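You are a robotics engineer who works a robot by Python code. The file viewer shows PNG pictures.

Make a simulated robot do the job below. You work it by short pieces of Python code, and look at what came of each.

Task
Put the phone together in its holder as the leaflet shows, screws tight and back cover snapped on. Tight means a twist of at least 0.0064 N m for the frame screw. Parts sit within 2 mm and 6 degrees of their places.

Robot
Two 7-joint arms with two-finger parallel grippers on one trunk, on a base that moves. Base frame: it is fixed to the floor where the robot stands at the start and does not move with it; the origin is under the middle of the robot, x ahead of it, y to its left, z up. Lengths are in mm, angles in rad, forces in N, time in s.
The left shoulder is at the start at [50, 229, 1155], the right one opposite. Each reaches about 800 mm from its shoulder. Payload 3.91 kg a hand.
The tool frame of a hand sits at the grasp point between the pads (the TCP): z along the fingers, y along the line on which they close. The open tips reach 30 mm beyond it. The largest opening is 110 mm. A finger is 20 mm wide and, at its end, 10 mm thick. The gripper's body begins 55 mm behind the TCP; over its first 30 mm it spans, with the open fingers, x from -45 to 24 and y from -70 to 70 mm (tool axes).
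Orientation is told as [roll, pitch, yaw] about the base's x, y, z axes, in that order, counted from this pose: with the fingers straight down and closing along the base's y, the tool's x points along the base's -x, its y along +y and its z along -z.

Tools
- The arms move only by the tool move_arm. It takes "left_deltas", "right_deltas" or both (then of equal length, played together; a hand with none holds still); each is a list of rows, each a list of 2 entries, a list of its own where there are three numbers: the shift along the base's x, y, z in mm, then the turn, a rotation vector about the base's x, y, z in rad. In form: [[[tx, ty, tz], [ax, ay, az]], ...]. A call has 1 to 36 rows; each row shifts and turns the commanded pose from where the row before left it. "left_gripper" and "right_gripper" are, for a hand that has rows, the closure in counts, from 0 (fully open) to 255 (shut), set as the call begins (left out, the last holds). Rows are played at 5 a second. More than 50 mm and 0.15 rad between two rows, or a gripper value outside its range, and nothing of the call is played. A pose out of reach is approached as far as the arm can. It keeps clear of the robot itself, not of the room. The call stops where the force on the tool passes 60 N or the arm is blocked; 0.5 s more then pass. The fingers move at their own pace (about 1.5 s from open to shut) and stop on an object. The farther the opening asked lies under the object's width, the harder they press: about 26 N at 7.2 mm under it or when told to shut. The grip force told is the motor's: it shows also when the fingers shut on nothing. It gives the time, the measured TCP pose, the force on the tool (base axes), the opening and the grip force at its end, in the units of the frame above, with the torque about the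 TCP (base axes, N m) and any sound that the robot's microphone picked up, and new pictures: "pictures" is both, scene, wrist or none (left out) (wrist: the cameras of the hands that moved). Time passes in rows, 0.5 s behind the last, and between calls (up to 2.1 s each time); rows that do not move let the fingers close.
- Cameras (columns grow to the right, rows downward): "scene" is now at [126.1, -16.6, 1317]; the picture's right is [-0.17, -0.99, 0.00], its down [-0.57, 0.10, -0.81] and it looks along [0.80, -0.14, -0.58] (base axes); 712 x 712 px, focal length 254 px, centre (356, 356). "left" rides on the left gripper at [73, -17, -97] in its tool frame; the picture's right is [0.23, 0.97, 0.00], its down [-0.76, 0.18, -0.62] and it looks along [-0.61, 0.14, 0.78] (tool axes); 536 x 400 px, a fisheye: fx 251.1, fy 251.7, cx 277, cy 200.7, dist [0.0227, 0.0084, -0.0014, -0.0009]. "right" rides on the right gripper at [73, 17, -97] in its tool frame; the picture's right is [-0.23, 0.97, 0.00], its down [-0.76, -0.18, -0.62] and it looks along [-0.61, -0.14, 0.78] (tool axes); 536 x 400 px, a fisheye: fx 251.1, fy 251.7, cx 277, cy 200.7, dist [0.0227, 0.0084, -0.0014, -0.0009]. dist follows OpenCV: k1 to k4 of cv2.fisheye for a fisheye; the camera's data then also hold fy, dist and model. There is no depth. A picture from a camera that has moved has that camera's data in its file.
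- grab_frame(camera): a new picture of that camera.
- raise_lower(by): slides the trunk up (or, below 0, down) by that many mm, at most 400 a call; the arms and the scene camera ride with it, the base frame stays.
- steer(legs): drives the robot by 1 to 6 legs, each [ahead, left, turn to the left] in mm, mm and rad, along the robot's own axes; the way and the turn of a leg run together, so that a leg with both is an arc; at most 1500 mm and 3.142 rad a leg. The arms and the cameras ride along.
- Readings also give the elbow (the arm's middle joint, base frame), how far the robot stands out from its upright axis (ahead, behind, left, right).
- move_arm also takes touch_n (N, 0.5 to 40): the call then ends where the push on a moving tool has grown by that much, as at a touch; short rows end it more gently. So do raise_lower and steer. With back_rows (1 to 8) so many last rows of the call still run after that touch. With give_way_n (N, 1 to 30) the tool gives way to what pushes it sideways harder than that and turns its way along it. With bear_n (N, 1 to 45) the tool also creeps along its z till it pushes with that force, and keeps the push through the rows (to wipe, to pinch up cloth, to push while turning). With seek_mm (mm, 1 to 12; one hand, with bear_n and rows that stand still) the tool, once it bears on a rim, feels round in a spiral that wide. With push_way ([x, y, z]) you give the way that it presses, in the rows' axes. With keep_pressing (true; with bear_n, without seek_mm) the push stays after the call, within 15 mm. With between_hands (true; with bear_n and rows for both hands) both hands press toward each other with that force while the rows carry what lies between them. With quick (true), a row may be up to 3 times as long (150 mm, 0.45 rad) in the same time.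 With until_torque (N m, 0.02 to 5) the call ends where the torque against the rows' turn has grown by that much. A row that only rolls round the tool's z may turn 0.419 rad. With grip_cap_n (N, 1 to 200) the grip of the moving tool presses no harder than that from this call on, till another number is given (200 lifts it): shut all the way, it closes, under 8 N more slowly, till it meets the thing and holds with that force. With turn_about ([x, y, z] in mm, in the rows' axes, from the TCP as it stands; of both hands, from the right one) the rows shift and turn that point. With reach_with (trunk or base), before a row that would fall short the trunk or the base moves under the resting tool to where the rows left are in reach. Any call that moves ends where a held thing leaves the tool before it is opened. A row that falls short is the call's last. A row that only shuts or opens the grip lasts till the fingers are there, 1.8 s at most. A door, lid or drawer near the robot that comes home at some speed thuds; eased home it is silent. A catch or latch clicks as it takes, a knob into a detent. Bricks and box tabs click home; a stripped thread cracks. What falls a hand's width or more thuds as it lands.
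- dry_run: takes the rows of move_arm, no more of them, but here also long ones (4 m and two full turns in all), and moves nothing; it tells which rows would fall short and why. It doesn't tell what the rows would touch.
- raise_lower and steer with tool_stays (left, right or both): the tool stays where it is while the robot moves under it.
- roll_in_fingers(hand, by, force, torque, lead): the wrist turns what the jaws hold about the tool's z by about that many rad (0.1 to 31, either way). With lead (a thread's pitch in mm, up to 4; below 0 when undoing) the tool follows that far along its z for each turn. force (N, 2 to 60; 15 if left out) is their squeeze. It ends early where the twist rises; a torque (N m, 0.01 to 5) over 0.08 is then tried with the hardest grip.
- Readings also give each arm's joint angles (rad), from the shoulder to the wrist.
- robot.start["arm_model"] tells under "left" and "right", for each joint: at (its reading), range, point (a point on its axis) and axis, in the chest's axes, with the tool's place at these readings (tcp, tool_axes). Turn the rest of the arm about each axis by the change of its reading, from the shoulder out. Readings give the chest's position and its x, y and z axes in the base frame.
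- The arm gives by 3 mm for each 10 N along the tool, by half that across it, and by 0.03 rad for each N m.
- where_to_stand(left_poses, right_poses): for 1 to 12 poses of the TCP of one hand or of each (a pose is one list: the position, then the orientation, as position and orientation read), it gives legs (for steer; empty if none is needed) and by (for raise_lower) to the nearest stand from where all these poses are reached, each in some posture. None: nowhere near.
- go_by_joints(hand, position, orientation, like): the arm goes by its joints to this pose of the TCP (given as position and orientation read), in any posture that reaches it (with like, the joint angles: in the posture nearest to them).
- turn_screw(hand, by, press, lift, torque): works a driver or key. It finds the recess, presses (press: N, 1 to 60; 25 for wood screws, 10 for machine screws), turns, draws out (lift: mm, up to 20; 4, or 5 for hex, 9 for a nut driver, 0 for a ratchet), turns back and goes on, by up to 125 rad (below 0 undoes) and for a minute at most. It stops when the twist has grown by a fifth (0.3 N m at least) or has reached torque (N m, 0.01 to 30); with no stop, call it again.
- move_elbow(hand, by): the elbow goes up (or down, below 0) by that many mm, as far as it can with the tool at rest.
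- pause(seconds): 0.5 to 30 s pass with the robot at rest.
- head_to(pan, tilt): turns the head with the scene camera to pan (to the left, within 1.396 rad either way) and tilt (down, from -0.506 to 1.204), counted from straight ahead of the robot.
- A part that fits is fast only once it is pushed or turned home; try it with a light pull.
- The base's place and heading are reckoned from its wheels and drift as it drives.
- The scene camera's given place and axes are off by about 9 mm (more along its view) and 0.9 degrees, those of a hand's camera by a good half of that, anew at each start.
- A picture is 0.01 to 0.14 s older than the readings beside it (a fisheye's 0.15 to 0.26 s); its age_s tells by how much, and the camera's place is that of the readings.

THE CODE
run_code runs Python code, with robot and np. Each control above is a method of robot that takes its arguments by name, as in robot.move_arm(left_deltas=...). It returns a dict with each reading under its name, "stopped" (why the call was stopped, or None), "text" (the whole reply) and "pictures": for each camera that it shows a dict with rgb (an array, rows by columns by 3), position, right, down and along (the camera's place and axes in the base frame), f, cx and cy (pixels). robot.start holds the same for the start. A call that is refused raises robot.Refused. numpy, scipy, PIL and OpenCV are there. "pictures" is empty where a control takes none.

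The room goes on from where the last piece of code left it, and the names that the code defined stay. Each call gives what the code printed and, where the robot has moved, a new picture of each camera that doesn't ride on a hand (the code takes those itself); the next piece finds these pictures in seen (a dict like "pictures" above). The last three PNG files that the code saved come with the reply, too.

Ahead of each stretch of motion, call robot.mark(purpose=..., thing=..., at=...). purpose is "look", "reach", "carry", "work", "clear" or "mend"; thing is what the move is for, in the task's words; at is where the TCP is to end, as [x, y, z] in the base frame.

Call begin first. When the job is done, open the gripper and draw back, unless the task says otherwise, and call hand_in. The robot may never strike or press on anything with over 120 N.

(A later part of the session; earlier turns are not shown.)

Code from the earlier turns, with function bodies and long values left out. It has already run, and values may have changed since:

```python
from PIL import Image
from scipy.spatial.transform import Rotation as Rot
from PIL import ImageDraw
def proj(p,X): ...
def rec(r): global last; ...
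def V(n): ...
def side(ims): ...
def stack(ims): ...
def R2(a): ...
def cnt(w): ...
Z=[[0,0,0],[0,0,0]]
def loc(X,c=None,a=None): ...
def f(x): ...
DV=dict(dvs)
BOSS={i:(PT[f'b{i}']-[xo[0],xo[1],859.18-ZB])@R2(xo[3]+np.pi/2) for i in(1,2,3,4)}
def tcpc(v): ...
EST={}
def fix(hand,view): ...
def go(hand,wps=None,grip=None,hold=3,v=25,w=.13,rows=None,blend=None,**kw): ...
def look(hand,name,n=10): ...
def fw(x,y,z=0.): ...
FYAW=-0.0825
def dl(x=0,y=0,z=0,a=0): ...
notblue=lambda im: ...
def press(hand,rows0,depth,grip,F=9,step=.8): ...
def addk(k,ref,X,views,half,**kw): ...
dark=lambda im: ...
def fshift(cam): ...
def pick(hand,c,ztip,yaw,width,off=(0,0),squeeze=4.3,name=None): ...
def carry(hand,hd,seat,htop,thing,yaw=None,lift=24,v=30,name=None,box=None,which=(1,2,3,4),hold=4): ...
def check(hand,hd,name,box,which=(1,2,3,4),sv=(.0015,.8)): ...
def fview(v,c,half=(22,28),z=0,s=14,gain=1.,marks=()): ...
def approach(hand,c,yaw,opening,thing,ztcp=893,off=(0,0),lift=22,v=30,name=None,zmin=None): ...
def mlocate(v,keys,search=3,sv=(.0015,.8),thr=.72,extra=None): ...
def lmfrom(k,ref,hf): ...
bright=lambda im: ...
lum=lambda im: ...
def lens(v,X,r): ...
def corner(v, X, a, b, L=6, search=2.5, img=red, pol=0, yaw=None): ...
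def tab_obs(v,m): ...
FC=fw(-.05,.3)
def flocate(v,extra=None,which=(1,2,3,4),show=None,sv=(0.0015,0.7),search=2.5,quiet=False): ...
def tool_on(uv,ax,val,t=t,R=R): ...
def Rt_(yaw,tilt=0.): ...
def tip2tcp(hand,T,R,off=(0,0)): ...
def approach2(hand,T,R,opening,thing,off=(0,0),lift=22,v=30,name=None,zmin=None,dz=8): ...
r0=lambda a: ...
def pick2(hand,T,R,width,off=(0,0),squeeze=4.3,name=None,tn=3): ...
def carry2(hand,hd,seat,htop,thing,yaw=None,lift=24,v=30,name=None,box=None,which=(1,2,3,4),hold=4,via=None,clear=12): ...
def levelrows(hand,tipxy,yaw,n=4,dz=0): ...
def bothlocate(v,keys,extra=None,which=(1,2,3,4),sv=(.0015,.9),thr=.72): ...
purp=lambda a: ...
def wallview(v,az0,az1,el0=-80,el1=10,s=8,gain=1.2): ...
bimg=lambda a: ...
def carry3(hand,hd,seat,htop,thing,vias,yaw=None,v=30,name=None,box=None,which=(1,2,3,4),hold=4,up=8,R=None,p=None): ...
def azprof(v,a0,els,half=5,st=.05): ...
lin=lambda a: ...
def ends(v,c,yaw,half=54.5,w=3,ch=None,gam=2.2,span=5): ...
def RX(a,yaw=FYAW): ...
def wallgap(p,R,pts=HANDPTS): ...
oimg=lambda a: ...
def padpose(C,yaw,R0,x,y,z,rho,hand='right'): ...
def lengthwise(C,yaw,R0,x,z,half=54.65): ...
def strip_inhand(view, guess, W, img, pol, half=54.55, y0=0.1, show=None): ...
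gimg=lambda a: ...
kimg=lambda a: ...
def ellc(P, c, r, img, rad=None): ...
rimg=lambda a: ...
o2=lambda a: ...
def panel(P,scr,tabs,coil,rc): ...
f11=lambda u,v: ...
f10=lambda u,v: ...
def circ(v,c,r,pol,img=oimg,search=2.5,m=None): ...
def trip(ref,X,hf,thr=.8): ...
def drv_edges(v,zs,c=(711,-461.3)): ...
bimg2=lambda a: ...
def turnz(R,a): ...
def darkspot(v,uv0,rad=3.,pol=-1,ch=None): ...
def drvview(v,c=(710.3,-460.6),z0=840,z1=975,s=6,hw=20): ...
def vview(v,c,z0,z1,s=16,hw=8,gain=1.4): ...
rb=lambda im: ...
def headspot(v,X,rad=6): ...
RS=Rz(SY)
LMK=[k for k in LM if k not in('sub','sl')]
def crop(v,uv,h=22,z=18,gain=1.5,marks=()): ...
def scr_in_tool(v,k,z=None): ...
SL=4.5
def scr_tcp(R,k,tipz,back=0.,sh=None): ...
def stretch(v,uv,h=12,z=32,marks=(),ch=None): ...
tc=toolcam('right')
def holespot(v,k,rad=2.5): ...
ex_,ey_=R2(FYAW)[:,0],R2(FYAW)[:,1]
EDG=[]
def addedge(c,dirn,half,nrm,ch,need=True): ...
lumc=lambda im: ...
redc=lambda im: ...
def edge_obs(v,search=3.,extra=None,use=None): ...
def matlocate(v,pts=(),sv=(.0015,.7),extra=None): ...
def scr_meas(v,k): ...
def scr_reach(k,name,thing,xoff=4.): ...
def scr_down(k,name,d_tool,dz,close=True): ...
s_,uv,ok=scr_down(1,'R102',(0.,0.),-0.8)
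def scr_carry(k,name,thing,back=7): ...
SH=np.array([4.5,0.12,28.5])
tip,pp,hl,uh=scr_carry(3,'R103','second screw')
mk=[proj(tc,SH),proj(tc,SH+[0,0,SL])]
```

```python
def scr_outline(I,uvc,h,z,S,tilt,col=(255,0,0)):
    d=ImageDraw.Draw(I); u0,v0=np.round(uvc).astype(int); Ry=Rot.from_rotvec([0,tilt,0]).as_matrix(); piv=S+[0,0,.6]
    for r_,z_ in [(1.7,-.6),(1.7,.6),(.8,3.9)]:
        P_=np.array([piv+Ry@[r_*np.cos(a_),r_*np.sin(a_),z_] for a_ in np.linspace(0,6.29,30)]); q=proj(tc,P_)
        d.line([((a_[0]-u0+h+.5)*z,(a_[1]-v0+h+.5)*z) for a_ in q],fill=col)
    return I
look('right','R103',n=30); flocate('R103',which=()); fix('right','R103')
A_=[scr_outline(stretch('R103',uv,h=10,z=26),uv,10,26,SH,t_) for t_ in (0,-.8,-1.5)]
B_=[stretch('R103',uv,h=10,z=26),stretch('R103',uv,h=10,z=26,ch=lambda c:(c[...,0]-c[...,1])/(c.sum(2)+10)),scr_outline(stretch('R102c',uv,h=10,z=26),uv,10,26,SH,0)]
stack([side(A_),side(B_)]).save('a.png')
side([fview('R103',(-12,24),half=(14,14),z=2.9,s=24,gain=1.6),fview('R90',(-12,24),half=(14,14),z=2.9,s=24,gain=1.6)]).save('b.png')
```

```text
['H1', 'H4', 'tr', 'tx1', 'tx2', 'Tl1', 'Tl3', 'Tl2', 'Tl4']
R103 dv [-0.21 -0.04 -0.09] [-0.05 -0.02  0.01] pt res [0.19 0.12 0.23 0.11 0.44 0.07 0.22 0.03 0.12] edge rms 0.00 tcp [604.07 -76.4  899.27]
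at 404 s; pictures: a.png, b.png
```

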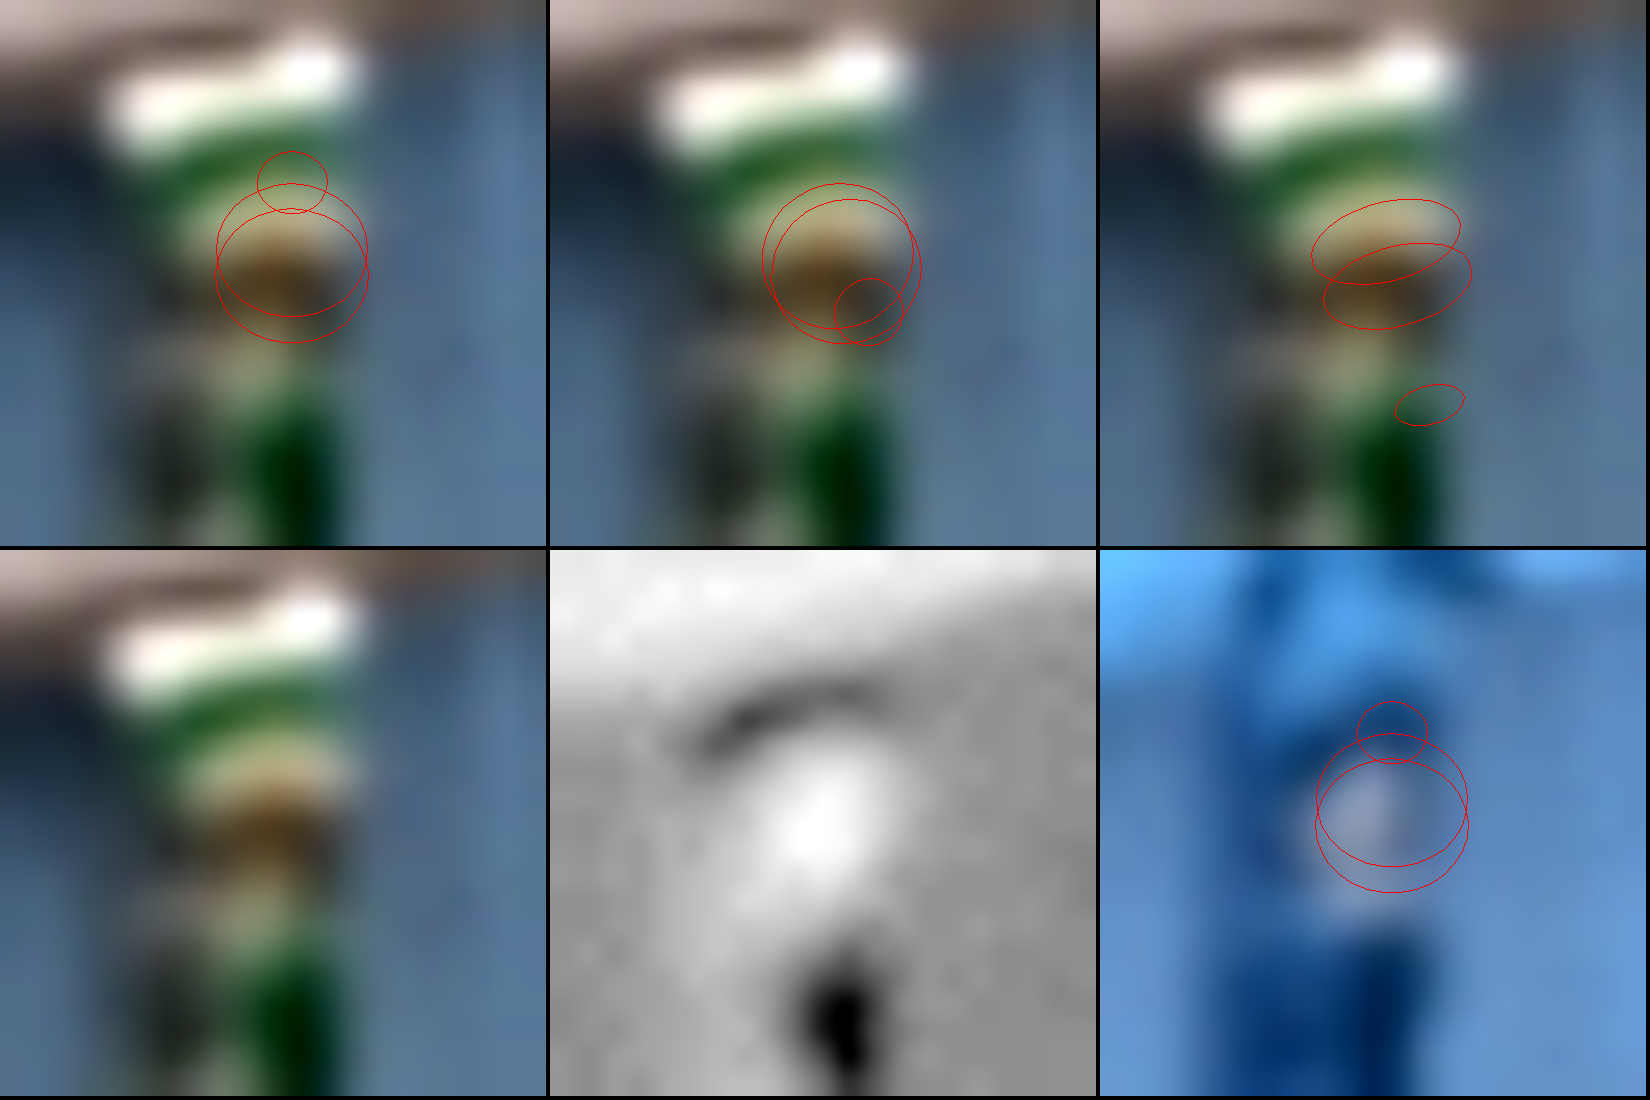

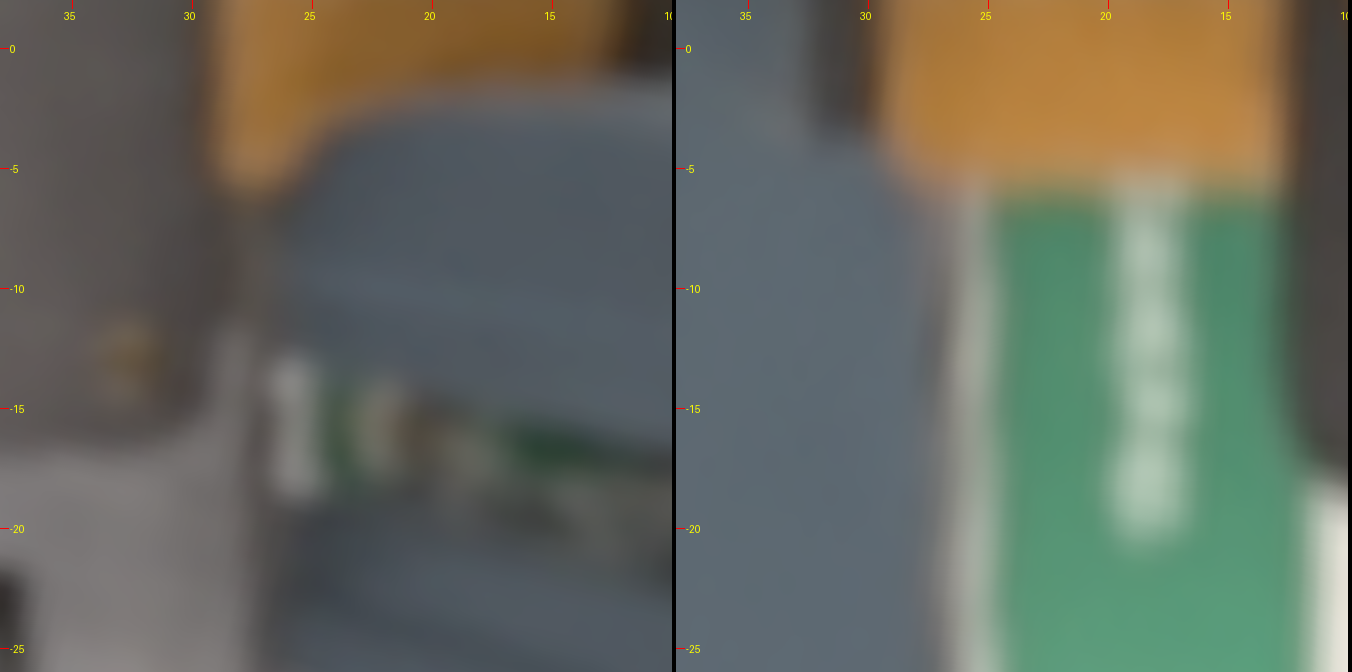

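```python
def scr_set(k,name,dx,dy,dz):
    n=int(np.ceil((dz-1.5)/.6)); st=(dz-1.5)/n
    rows=[dl(dx*.55,dy*.55,-.3),dl(dx*.35,dy*.35,-.5),dl(dx*.1,dy*.1,-.7)]+[dl(z=-st)]*n
    r=go('right',rows=rows,hold=3,touch_n=2.5)
    look('right',name,n=16); flocate(name,which=()); fix('right',name)
    t,Rt=tcpc(name); print('tip',loc(t+Rt@(SH+[0,0,SL]),FC,FYAW),'fingertips',t[2]-30-FC[2],'read',last['right_position'][2]-30-FC[2])
    return r
SH=np.array([4.2,0.12,28.4])
scr_set(3,'R104',1.09,7.96,5.4)
uvh=proj(V('R104'),fw(-12.83,33.05,3.5))
side([stretch('R103',uv,z=26,marks=mk),stretch('R104',uv,z=26,marks=mk+[uvh])]).save('a.png')
```

```text
t=406.3 right pos [607.3, -69.7, 894.4] ori [0.002, 0.001, -1.653] F [-0.8, -0.4, 0.0] w 3.3 g 25.8 stopped: stopped in row 11 (right hand): the force on the tool changed by as much as was asked; the commanded pose now lies on the row's line, as far along as the tool got
    ["right joints allow a turn about the tool's z of: [3.142, -2.967]", "stopped in row 11 (right hand): the force on the tool changed by as much as was asked; the commanded pose now lies on the row's line, as far along as the tool got"]
    est [605.81 -68.55 894.4 ] [   -0.25    -0.08 -1653.23] M [-0.02, 0.01, -0.01]
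['H1', 'H4', 'tr', 'tx1', 'tx2', 'Tl1', 'Tl3', 'Tl2', 'Tl4']
R104 dv [-0.2   0.45  0.2 ] [ 0.93 -0.21  0.5 ] pt res [0.17 0.17 0.27 0.21 0.36 0.08 0.06 0.05 0.05] edge rms 0.00 tcp [606.7  -69.02 893.89]
tip [-12.41  32.7    2.24] fingertips 5.1384499488507345 read 5.649999999999977
at 406 s; pictures: scene, a.png
```

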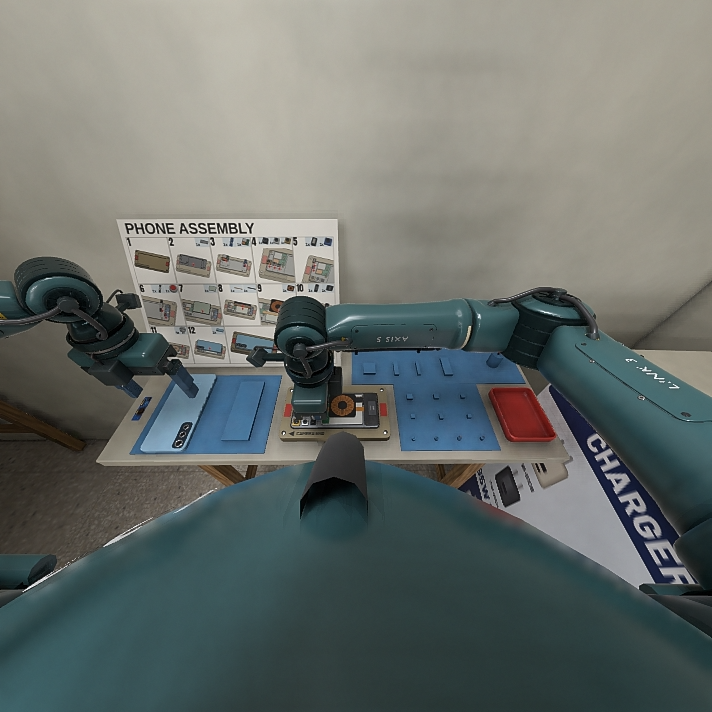

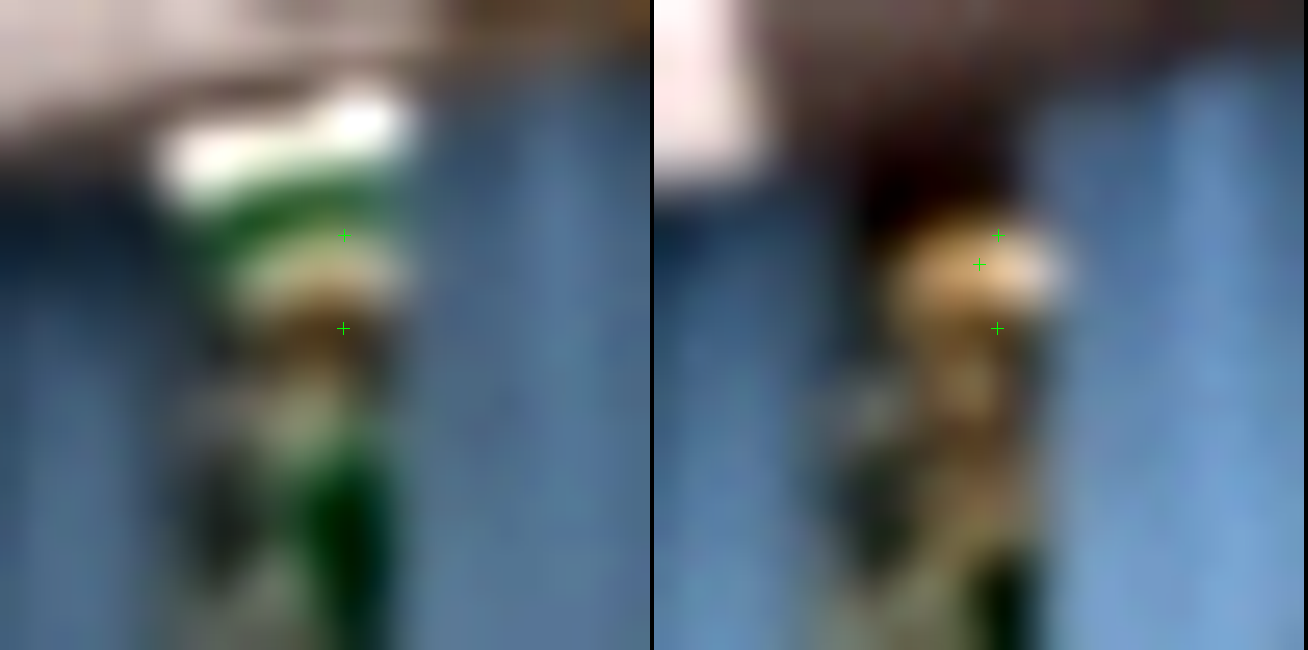

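```python
look('right','R104',n=30); flocate('R104',which=()); fix('right','R104')
def fnorm(v,uvc,h=9,z=22,g=.45,interp=Image.NEAREST):
    im=V(v)['rgb'].astype(float); ref=im[160:175,292:298].reshape(-1,3).mean(0); u0,v0=np.round(uvc).astype(int)
    c=im[v0-h:v0+h+1,u0-h:u0+h+1]/ref*g*255
    I=Image.fromarray(np.clip(c,0,255).astype(np.uint8)).resize(((2*h+1)*z,)*2,interp); ImageDraw.Draw(I).text((3,3),v,fill=(255,255,0)); return I
u1=proj(tc,[.75,.12,28]); u2=proj(tc,[4.4,.12,28.5])
stack([side([fnorm(v,u1) for v in('R95','R96','R97','R98')]),side([fnorm(v,u2) for v in('R102','R102c','R103','R104')])]).save('a.png')
stack([side([fnorm(v,u1,interp=Image.LANCZOS,g=.6) for v in('R95','R96','R97','R98')]),side([fnorm(v,u2,interp=Image.LANCZOS,g=.6) for v in('R102','R102c','R103','R104')])]).save('b.png')
```

```text
['H1', 'H4', 'tr', 'tx1', 'tx2', 'Tl1', 'Tl3', 'Tl2', 'Tl4']
R104 dv [-0.21 -0.02 -0.05] [ 0.03 -0.07  0.05] pt res [0.19 0.09 0.19 0.13 0.44 0.03 0.05 0.06 0.12] edge rms 0.00 tcp [606.72 -69.02 893.82]
at 406 s; pictures: a.png, b.png
```

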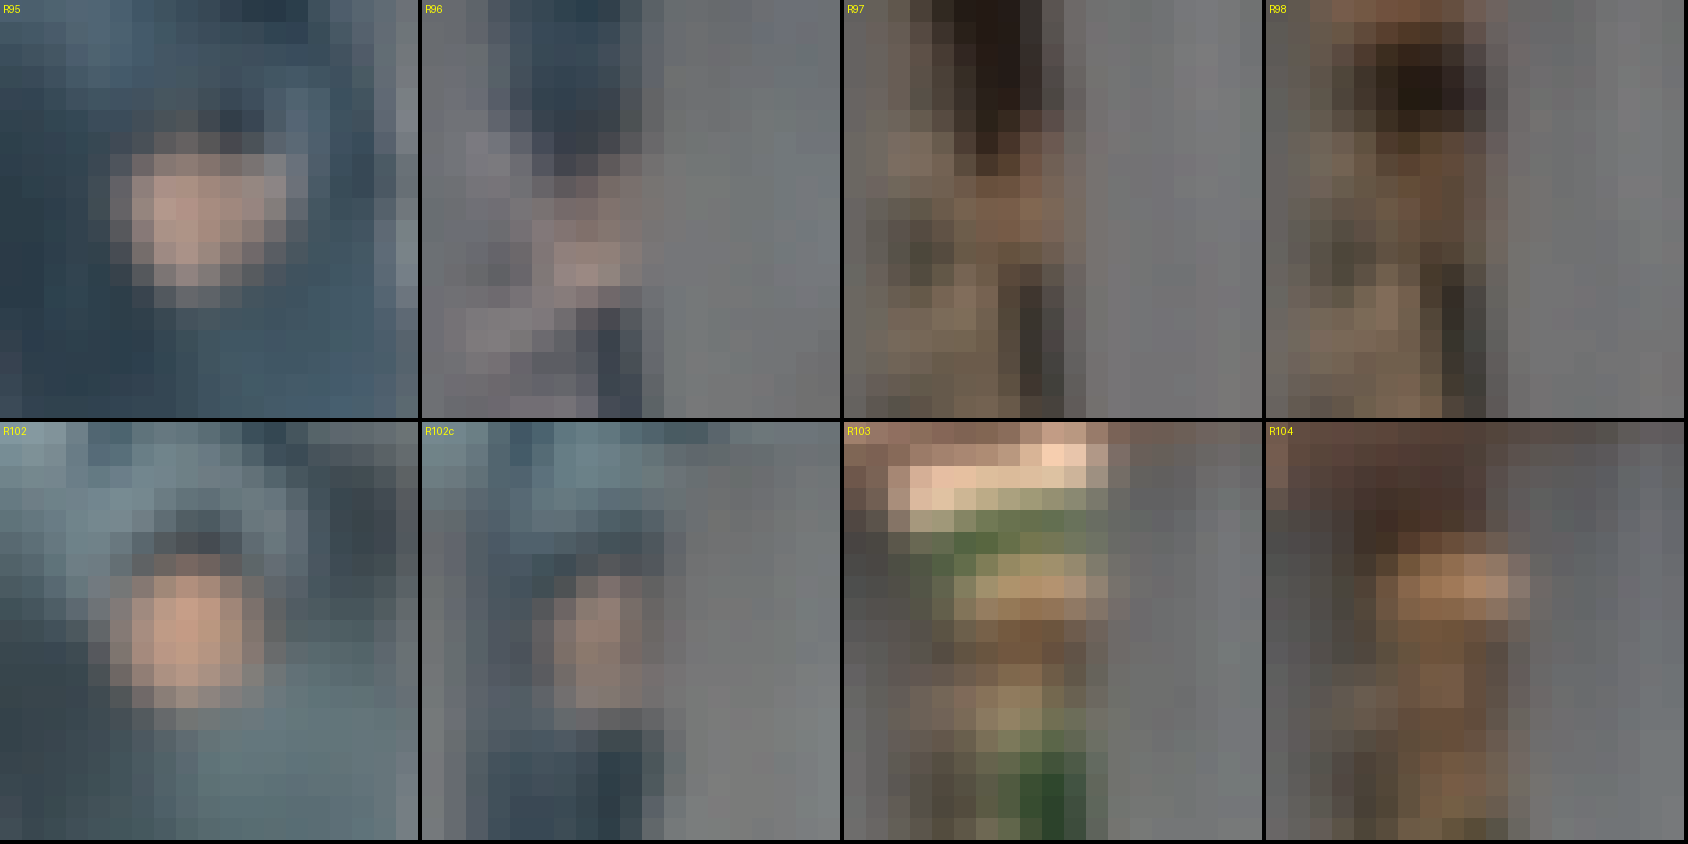

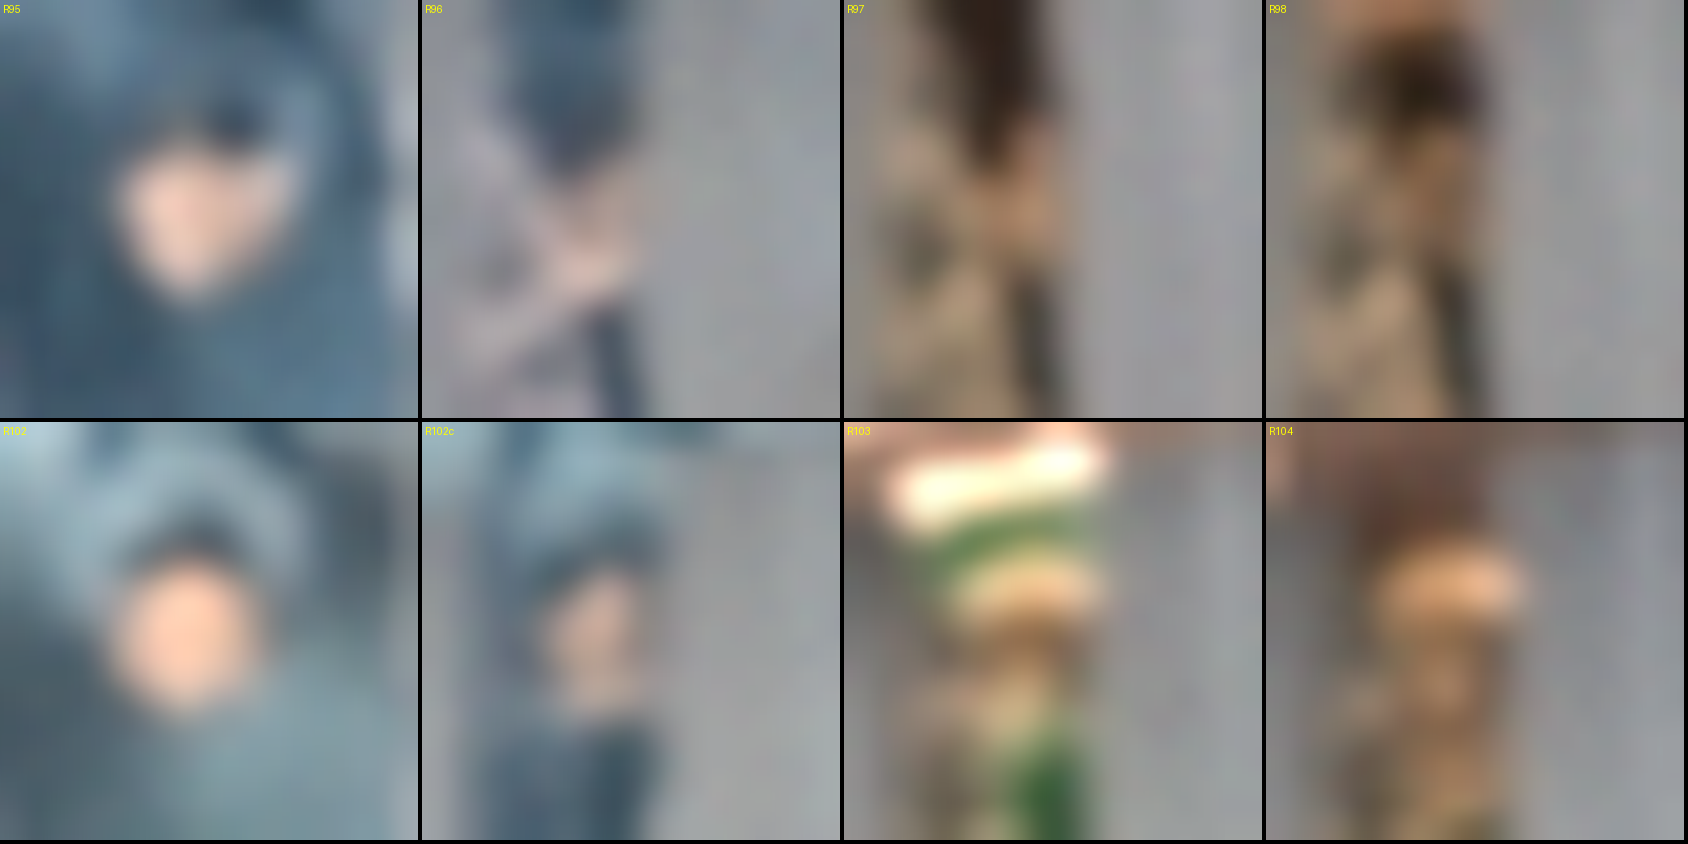

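```python
BK=EDG[0]['c'].copy(); print(BK)
EST['right'][1]=RS.copy(); p0=EST['right'][0].copy()
pB=BK+ey_*9+[0,0,4]-RS@np.array([5.0,.12,30])
robot.mark(purpose='mend',thing='second screw',at=list(map(float,pB)))
dirn=pB-p0; dirn[2]=0; dirn/=np.linalg.norm(dirn); zt=FC[2]+30+14
go('right',[(p0+[0,0,4],None,2),(np.r_[(p0+dirn*12)[:2],zt],None,10),(np.r_[(pB-dirn*26)[:2],zt],RS,28),(pB-dirn*6+[0,0,8],RS,12),(pB,RS,5)],hold=4)
look('right','R105',n=30); bothlocate('R105',LMK,which=())
side([fnorm(v,u2,h=12,z=20,interp=Image.LANCZOS,g=.6) for v in('R102c','R104','R105')]).save('a.png')
Image.fromarray(V('R105')['rgb']).resize((1072,800),Image.BICUBIC).save('b.png')
```

```text
[ 639.79 -245.32  849.3 ]
t=409.8 right pos [639.4, -241.0, 882.3] ori [0.002, 0.001, -1.653] F [1.5, 0.7, -0.2] w 3.3 g 25.8 stopped: None
    ["right joints allow a turn about the tool's z of: [3.491, -2.793]"]
    est [ 639.82 -241.23  883.  ] [    0.6      0.3  -1653.21] M [0.01, -0.01, 0.01]
['n2', 'H2', 'st6', 'st7', 'st8', 'H2', 'H3', 'Tr1', 'Tr2', 'Tr3', 'Tr4']
R105 dv [-0.23  1.22 -0.12] [ 0.02  0.34 -1.09] pt res [1.43 2.59 1.16 2.96 1.05 0.56 0.25 0.12 0.43 0.03 0.3 ] edge rms 0.00 tcp [ 640.11 -240.91  884.08]
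at 410 s; pictures: scene, a.png, b.png
```

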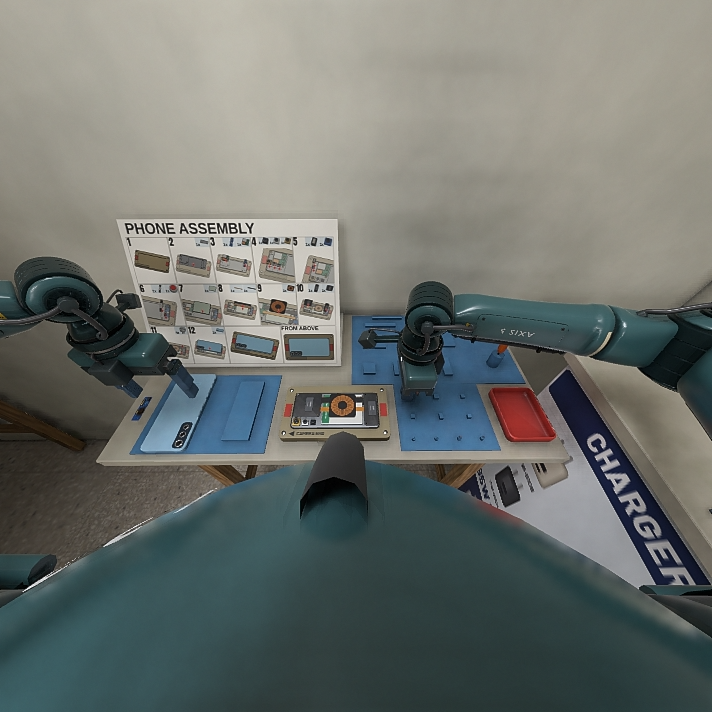

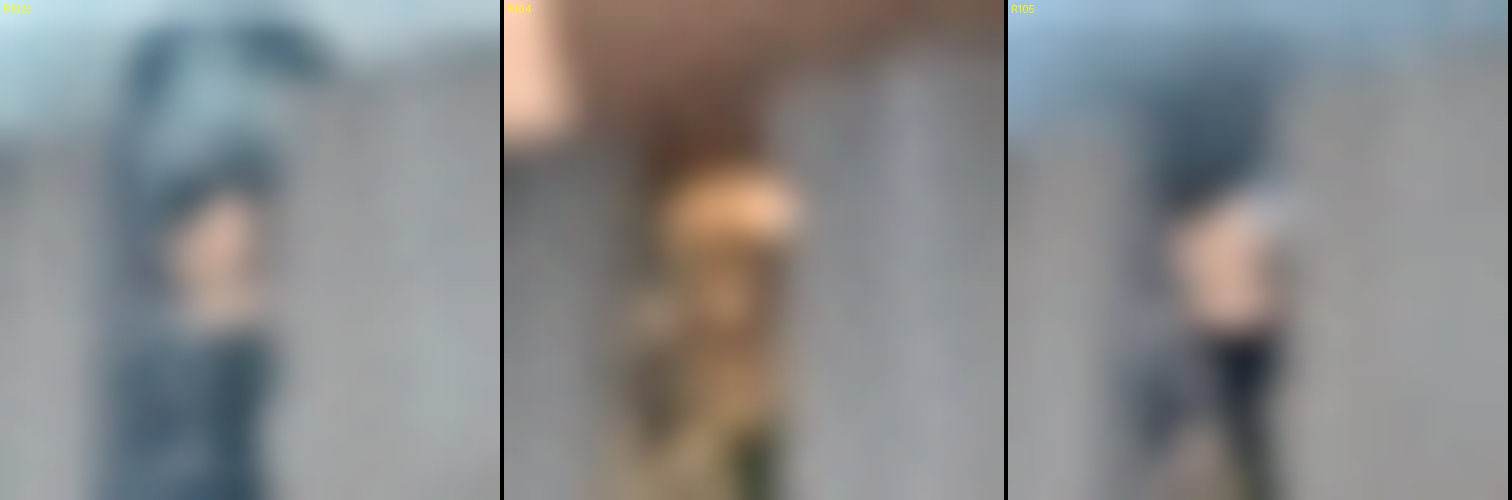

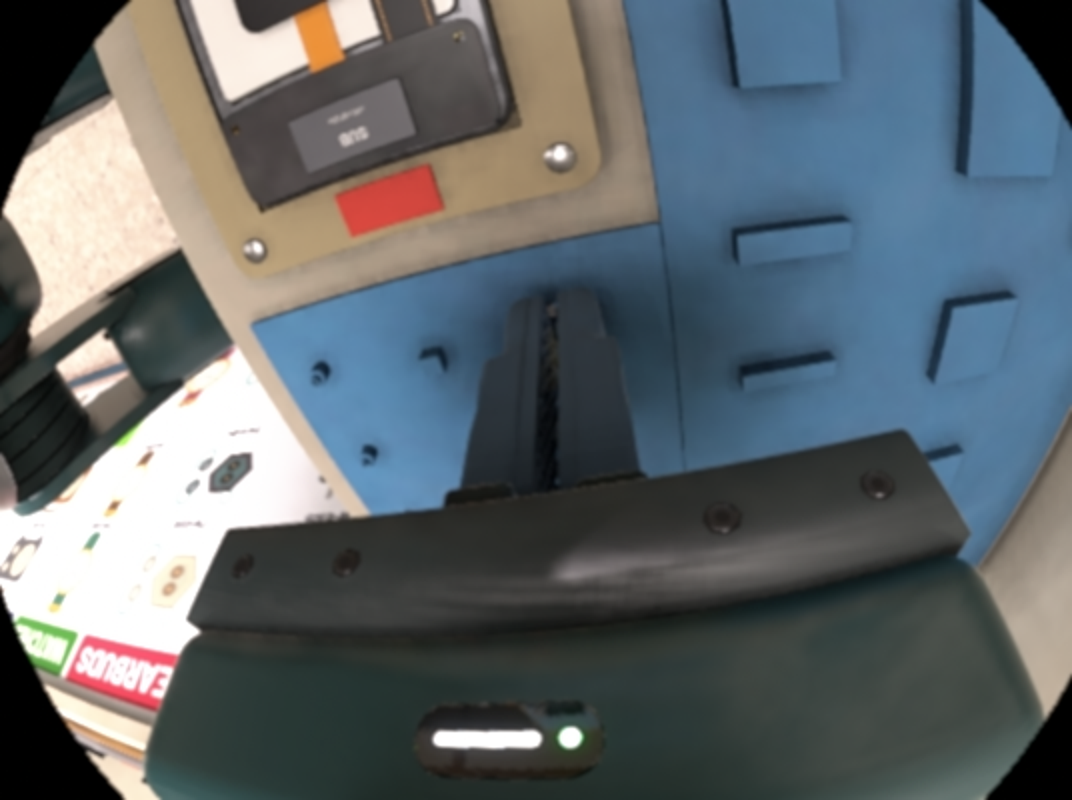

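```python
def scr_carry(k,name,thing,back=7,frompeg=True,purpose='carry'):
    R=RS; EST['right'][1]=RS.copy()
    p=scr_tcp(R,k,7.5,back=back); p0=EST['right'][0]
    robot.mark(purpose=purpose,thing=thing,at=list(map(float,scr_tcp(R,k,2))))
    dirn=p-p0; dirn[2]=0; dirn/=np.linalg.norm(dirn); zt=FC[2]+30+17
    w0=[(p0+[0,0,2],None,1.),(p0+[0,0,8],None,6)] if frompeg else [(p0+[0,0,6],None,6)]
    go('right',w0+[(np.r_[(p0+dirn*14)[:2],zt-4],None,12),(np.r_[(p0+dirn*40)[:2],zt],None,26),(np.r_[(p-dirn*24)[:2],zt],R,30),(p-dirn*5+[0,0,2.5],R,11),(p,R,4)],hold=4)
    pri=EST['right'][0].copy()
    look('right',name,n=16); flocate(name,which=()); fix('right',name)
    t,Rt=tcpc(name); tip=loc(t+Rt@(SH+[0,0,SL]),FC,FYAW); uh,hl=holespot(name,k)
    print('tip',tip,'prior-post',(pri-t)@R2(FYAW),'hole',hl,'boss',BOSS[k]); 
    return tip,(pri-t)@R2(FYAW),hl,uh
EST['right'][0][2]=883.5
tip,pp,hl,uh=scr_carry(3,'R106','second screw',frompeg=False,purpose='mend')
side([fnorm(v,u2,h=12,z=20,interp=Image.LANCZOS,g=.6) for v in('R103','R105','R106')]).save('a.png')
```

```text
t=413.3 right pos [604.4, -76.7, 899.2] ori [0.002, 0.001, -1.653] F [-0.2, -0.6, 0.2] w 3.3 g 25.9 stopped: None
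    ["right joints allow a turn about the tool's z of: [2.967, -2.967]"]
    est [605.2  -75.98 899.17] [    0.6      0.3  -1653.21] M [-0.01, 0.01, 0.02]
['H1', 'H4', 'tr', 'tx1', 'tx2', 'Tl1', 'Tl3', 'Tl2', 'Tl4']
R106 dv [ 0.04 -0.14 -0.16] [-0.3  -0.31 -0.07] pt res [0.14 0.14 0.18 0.11 0.3  0.12 0.1  0.03 0.06] edge rms 0.00 tcp [604.98 -75.61 899.02]
tip [-13.57  26.01   7.37] prior-post [ 0.25 -0.36  0.15] hole [-12.93  33.26   3.5 ] boss [-13.02  32.98   3.  ]
at 413 s; pictures: scene, a.png
```

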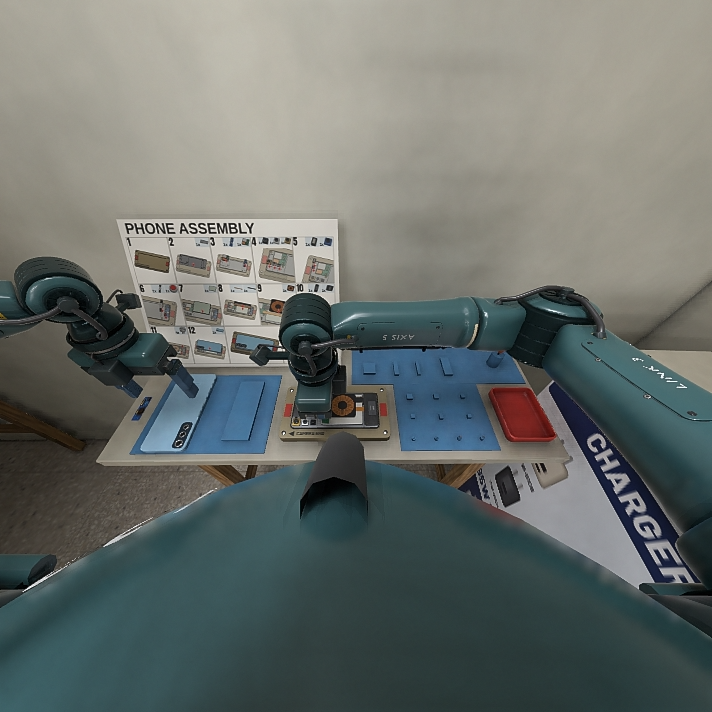

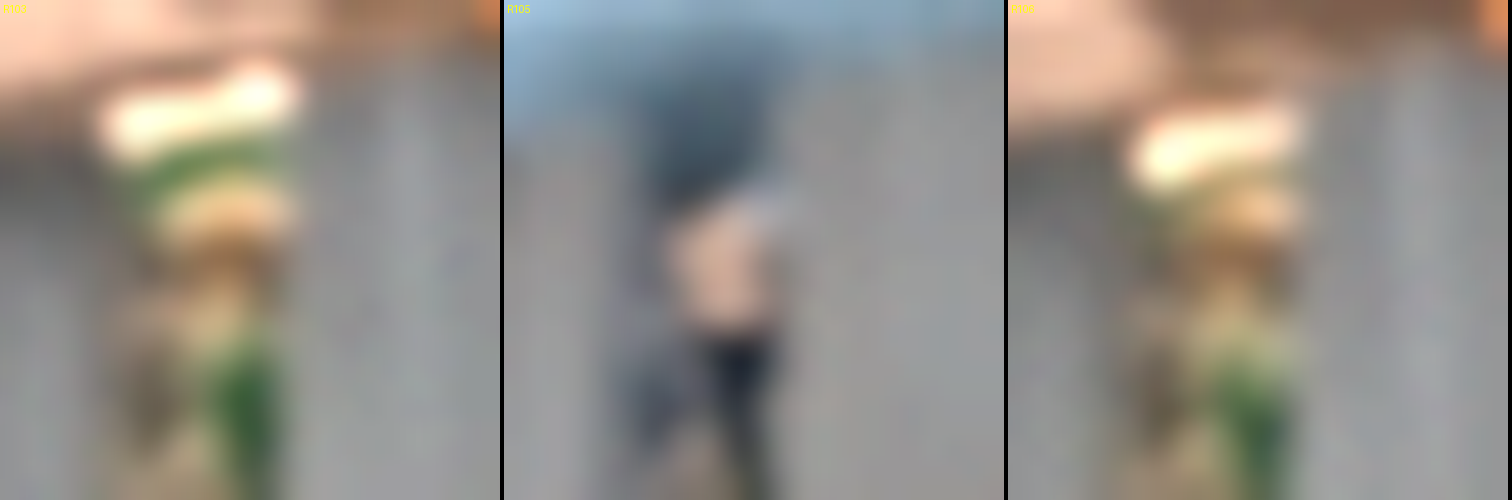

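```python
robot.mark(purpose='carry',thing='second screw',at=list(map(float,scr_tcp(RS,3,2))))
r=scr_set(3,'R107',0.57,7.24,5.7)
uvh=proj(V('R107'),fw(-12.9,33.1,6.4))
side([fnorm(v,u2,h=12,z=20,interp=Image.LANCZOS,g=.6) for v in('R104','R107')]).save('a.png')
```

```text
t=416.3 right pos [605.9, -70.5, 893.9] ori [0.002, 0.001, -1.653] F [0.2, 0.0, -0.5] w 3.3 g 25.7 stopped: None
    ["right joints allow a turn about the tool's z of: [3.142, -2.967]"]
    est [606.14 -68.44 893.32] [    0.41     0.39 -1653.17] M [0.04, -0.03, -0.01]
['H1', 'H4', 'tr', 'tx1', 'tx2', 'Tl1', 'Tl3', 'Tl2', 'Tl4']
R107 dv [-0.62  0.15  0.  ] [ 0.29  0.79 -0.09] pt res [0.07 0.1  0.17 0.13 0.6  0.07 0.07 0.06 0.14] edge rms 0.00 tcp [606.25 -69.13 893.93]
tip [-12.84  32.55   2.28] fingertips 5.1786948341091374 read 5.149999999999977
at 416 s; pictures: scene, a.png
```

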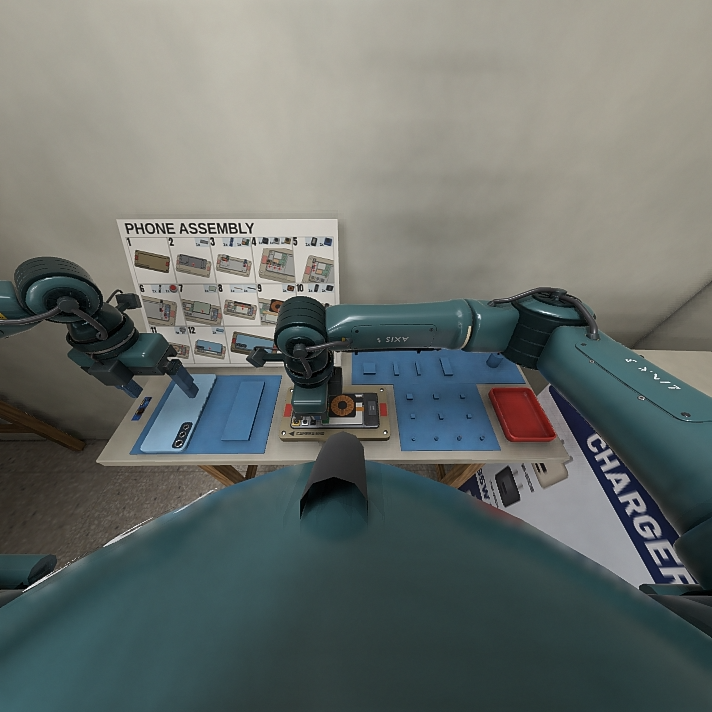

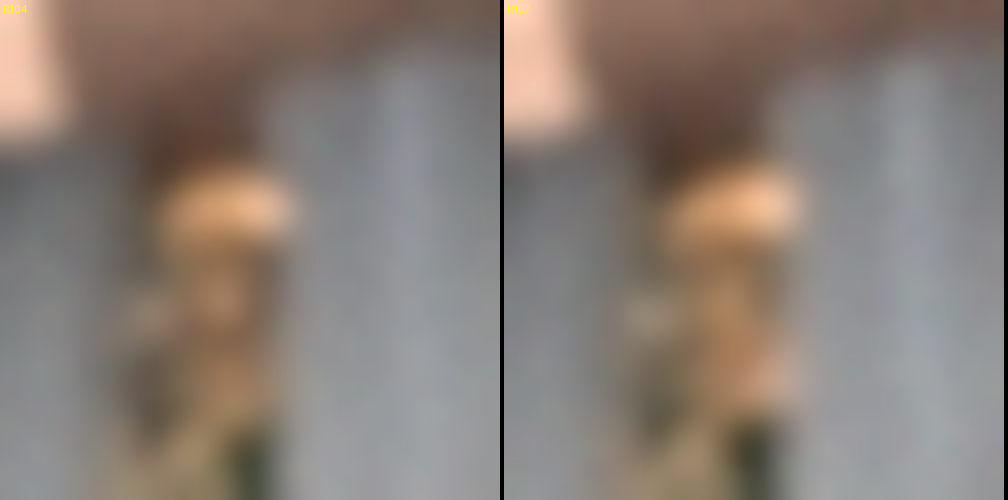

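```python
def scr_release(k,name,thing,hold=3):
    robot.mark(purpose='clear',thing=thing,at=[float(x_) for x_ in EST['right'][0]+[0,0,5]])
    go('right',rows=[Z,Z,Z,dl(z=1.5),dl(z=3.5)],grip=cnt(12),hold=hold)
    look('right',name,n=16); flocate(name,which=()); fix('right',name)
    uvh=proj(V(name),fw(BOSS[k][0],BOSS[k][1],5.5))
    side([crop(name,uvh,marks=[],gain=1.8),stretch(name,uvh,marks=[proj(V(name),fw(BOSS[k][0],BOSS[k][1],z_)) for z_ in (4,5,6,7,8)])]).save('a.png')
scr_release(3,'R108','second screw')
```

```text
t=418.3 right pos [605.1, -68.8, 898.4] ori [0.002, 0.001, -1.653] F [-0.4, -0.5, 0.7] w 12.0 g 0.0 stopped: None
    ["right joints allow a turn about the tool's z of: [3.142, -2.967]"]
    est [606.25 -69.13 898.93] [    0.38    -0.25 -1653.08] M [-0.04, 0.03, 0.0]
['H1', 'H4', 'tr', 'tx1', 'Tl1', 'Tl3', 'Tl2', 'Tl4']
R108 dv [0.03 0.11 0.08] [ 0.22 -0.2   0.17] pt res [0.09 0.12 0.14 0.08 0.02 0.08 0.04 0.06] edge rms 0.00 tcp [606.48 -69.15 898.67]
at 418 s; pictures: scene, a.png
```

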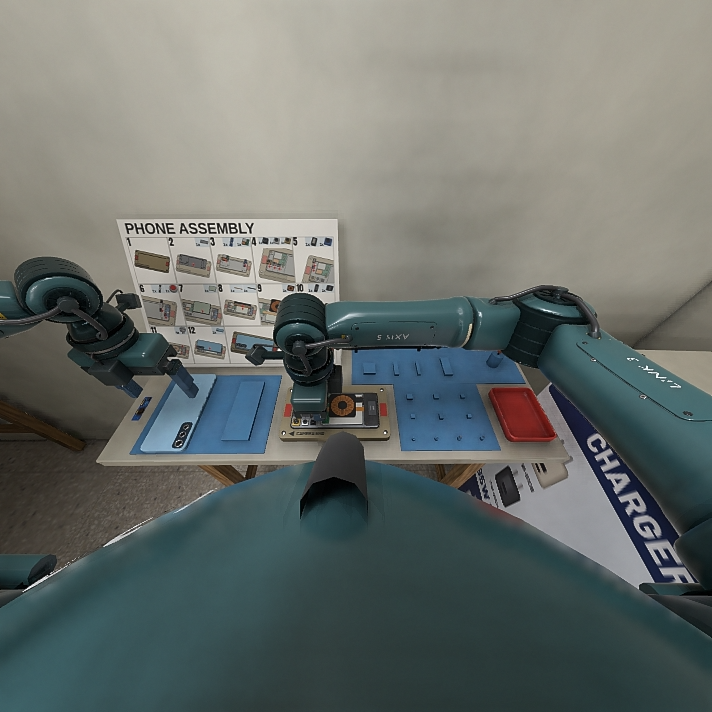

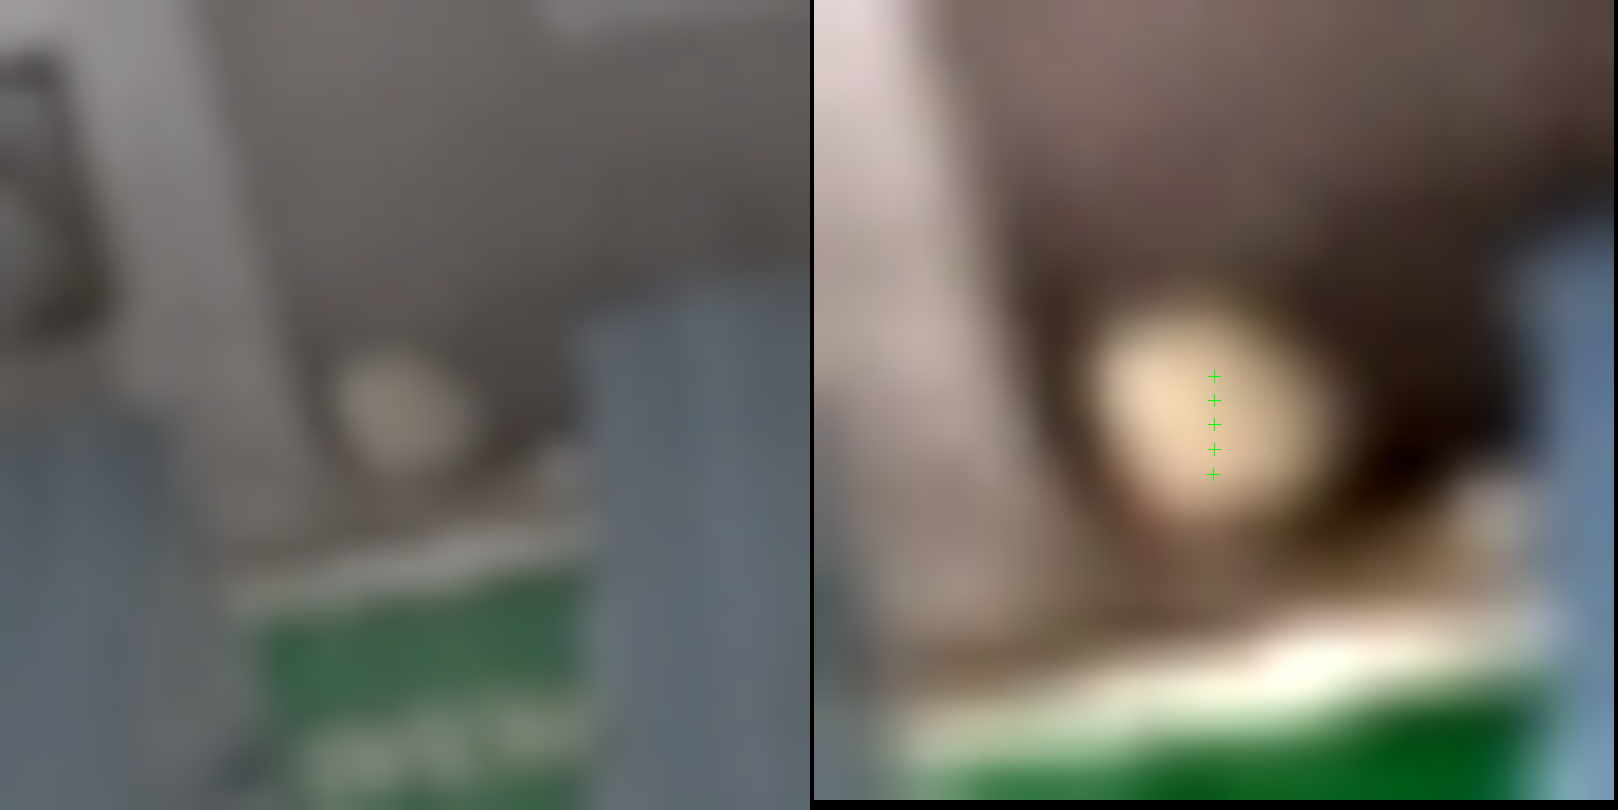

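```python
EST['right'][1]=RS.copy()
s_,uv=scr_reach(2,'R109','third screw')
crop('R109',uv,marks=[uv]).save('a.png')
```

```text
t=422.2 right pos [544.8, -327.7, 886.3] ori [0.002, 0.001, -1.653] F [0.1, -0.5, -0.2] w 12.0 g 0.1 stopped: None
    ["right joints allow a turn about the tool's z of: [3.316, -2.793]"]
    est [ 544.24 -326.37  886.73] [    0.6      0.3  -1653.21] M [-0.01, 0.0, -0.02]
R109 dv [ 0.37  0.07 -0.05] [0.84 0.47 0.23] pt res [] edge rms 0.52 tcp [ 544.91 -327.08  886.82]
   edges [3, 5, 6, 12, 15, 23, 24, 26]
   screw in tool: blob [ 4.47 -0.59 33.4 ] map [ 5.18 -0.84 33.4 ] reading z 32.8793410845974
at 422 s; pictures: scene, a.png
```

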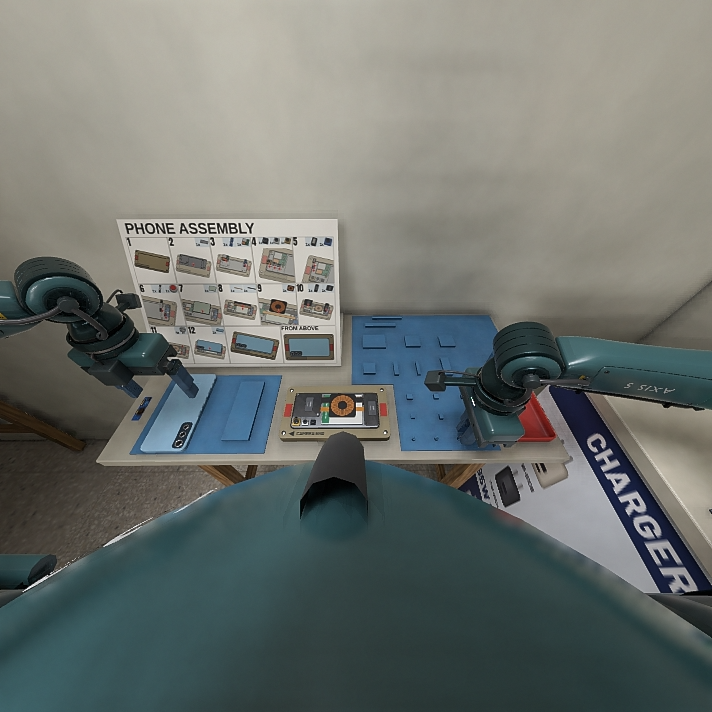

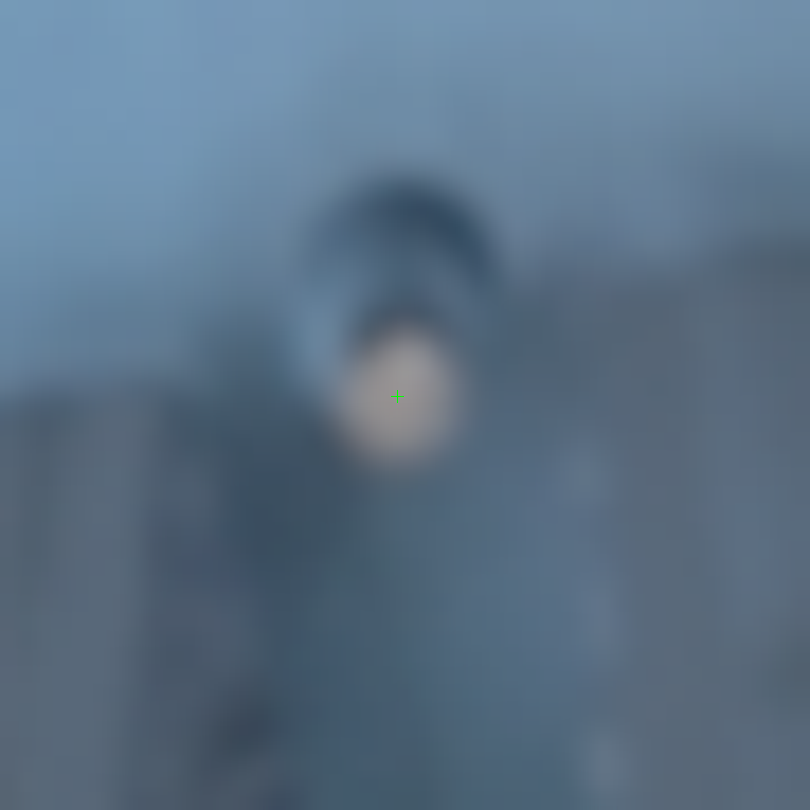

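```python
s_,uv,ok=scr_down(2,'R110',(0.2,-0.45),-5.15)
```

```text
t=423.8 right pos [542.4, -326.5, 881.2] ori [0.002, 0.001, -1.653] F [-0.3, 0.3, -0.3] w 12.0 g 0.1 stopped: None
    ["right joints allow a turn about the tool's z of: [3.316, -2.793]"]
    est [ 544.48 -326.84  881.67] [    0.7      0.65 -1653.12] M [0.0, 0.01, 0.0]
R110 dv [ 0.53 -0.23 -0.25] [0.09 0.12 0.13] pt res [] edge rms 0.48 tcp [ 544.5  -326.98  881.6 ]
   edges [3, 5, 6, 12, 15, 23, 24, 26]
   screw in tool: blob [ 4.31 -0.01 28.19] map [ 5.1  -0.42 28.19] reading z 27.77934108459749
t=425.2 right pos [542.4, -326.5, 881.2] ori [0.002, 0.001, -1.653] F [0.9, 0.8, 0.1] w 3.1 g 26.4 stopped: None
    ["right joints allow a turn about the tool's z of: [3.316, -2.793]"]
    est [ 544.5  -326.98  881.6 ] [    0.5      1.24 -1653.07] M [0.03, -0.01, 0.01]
closed [ 4.7  -0.21 28.19]
at 425 s; pictures: scene, a.png
```

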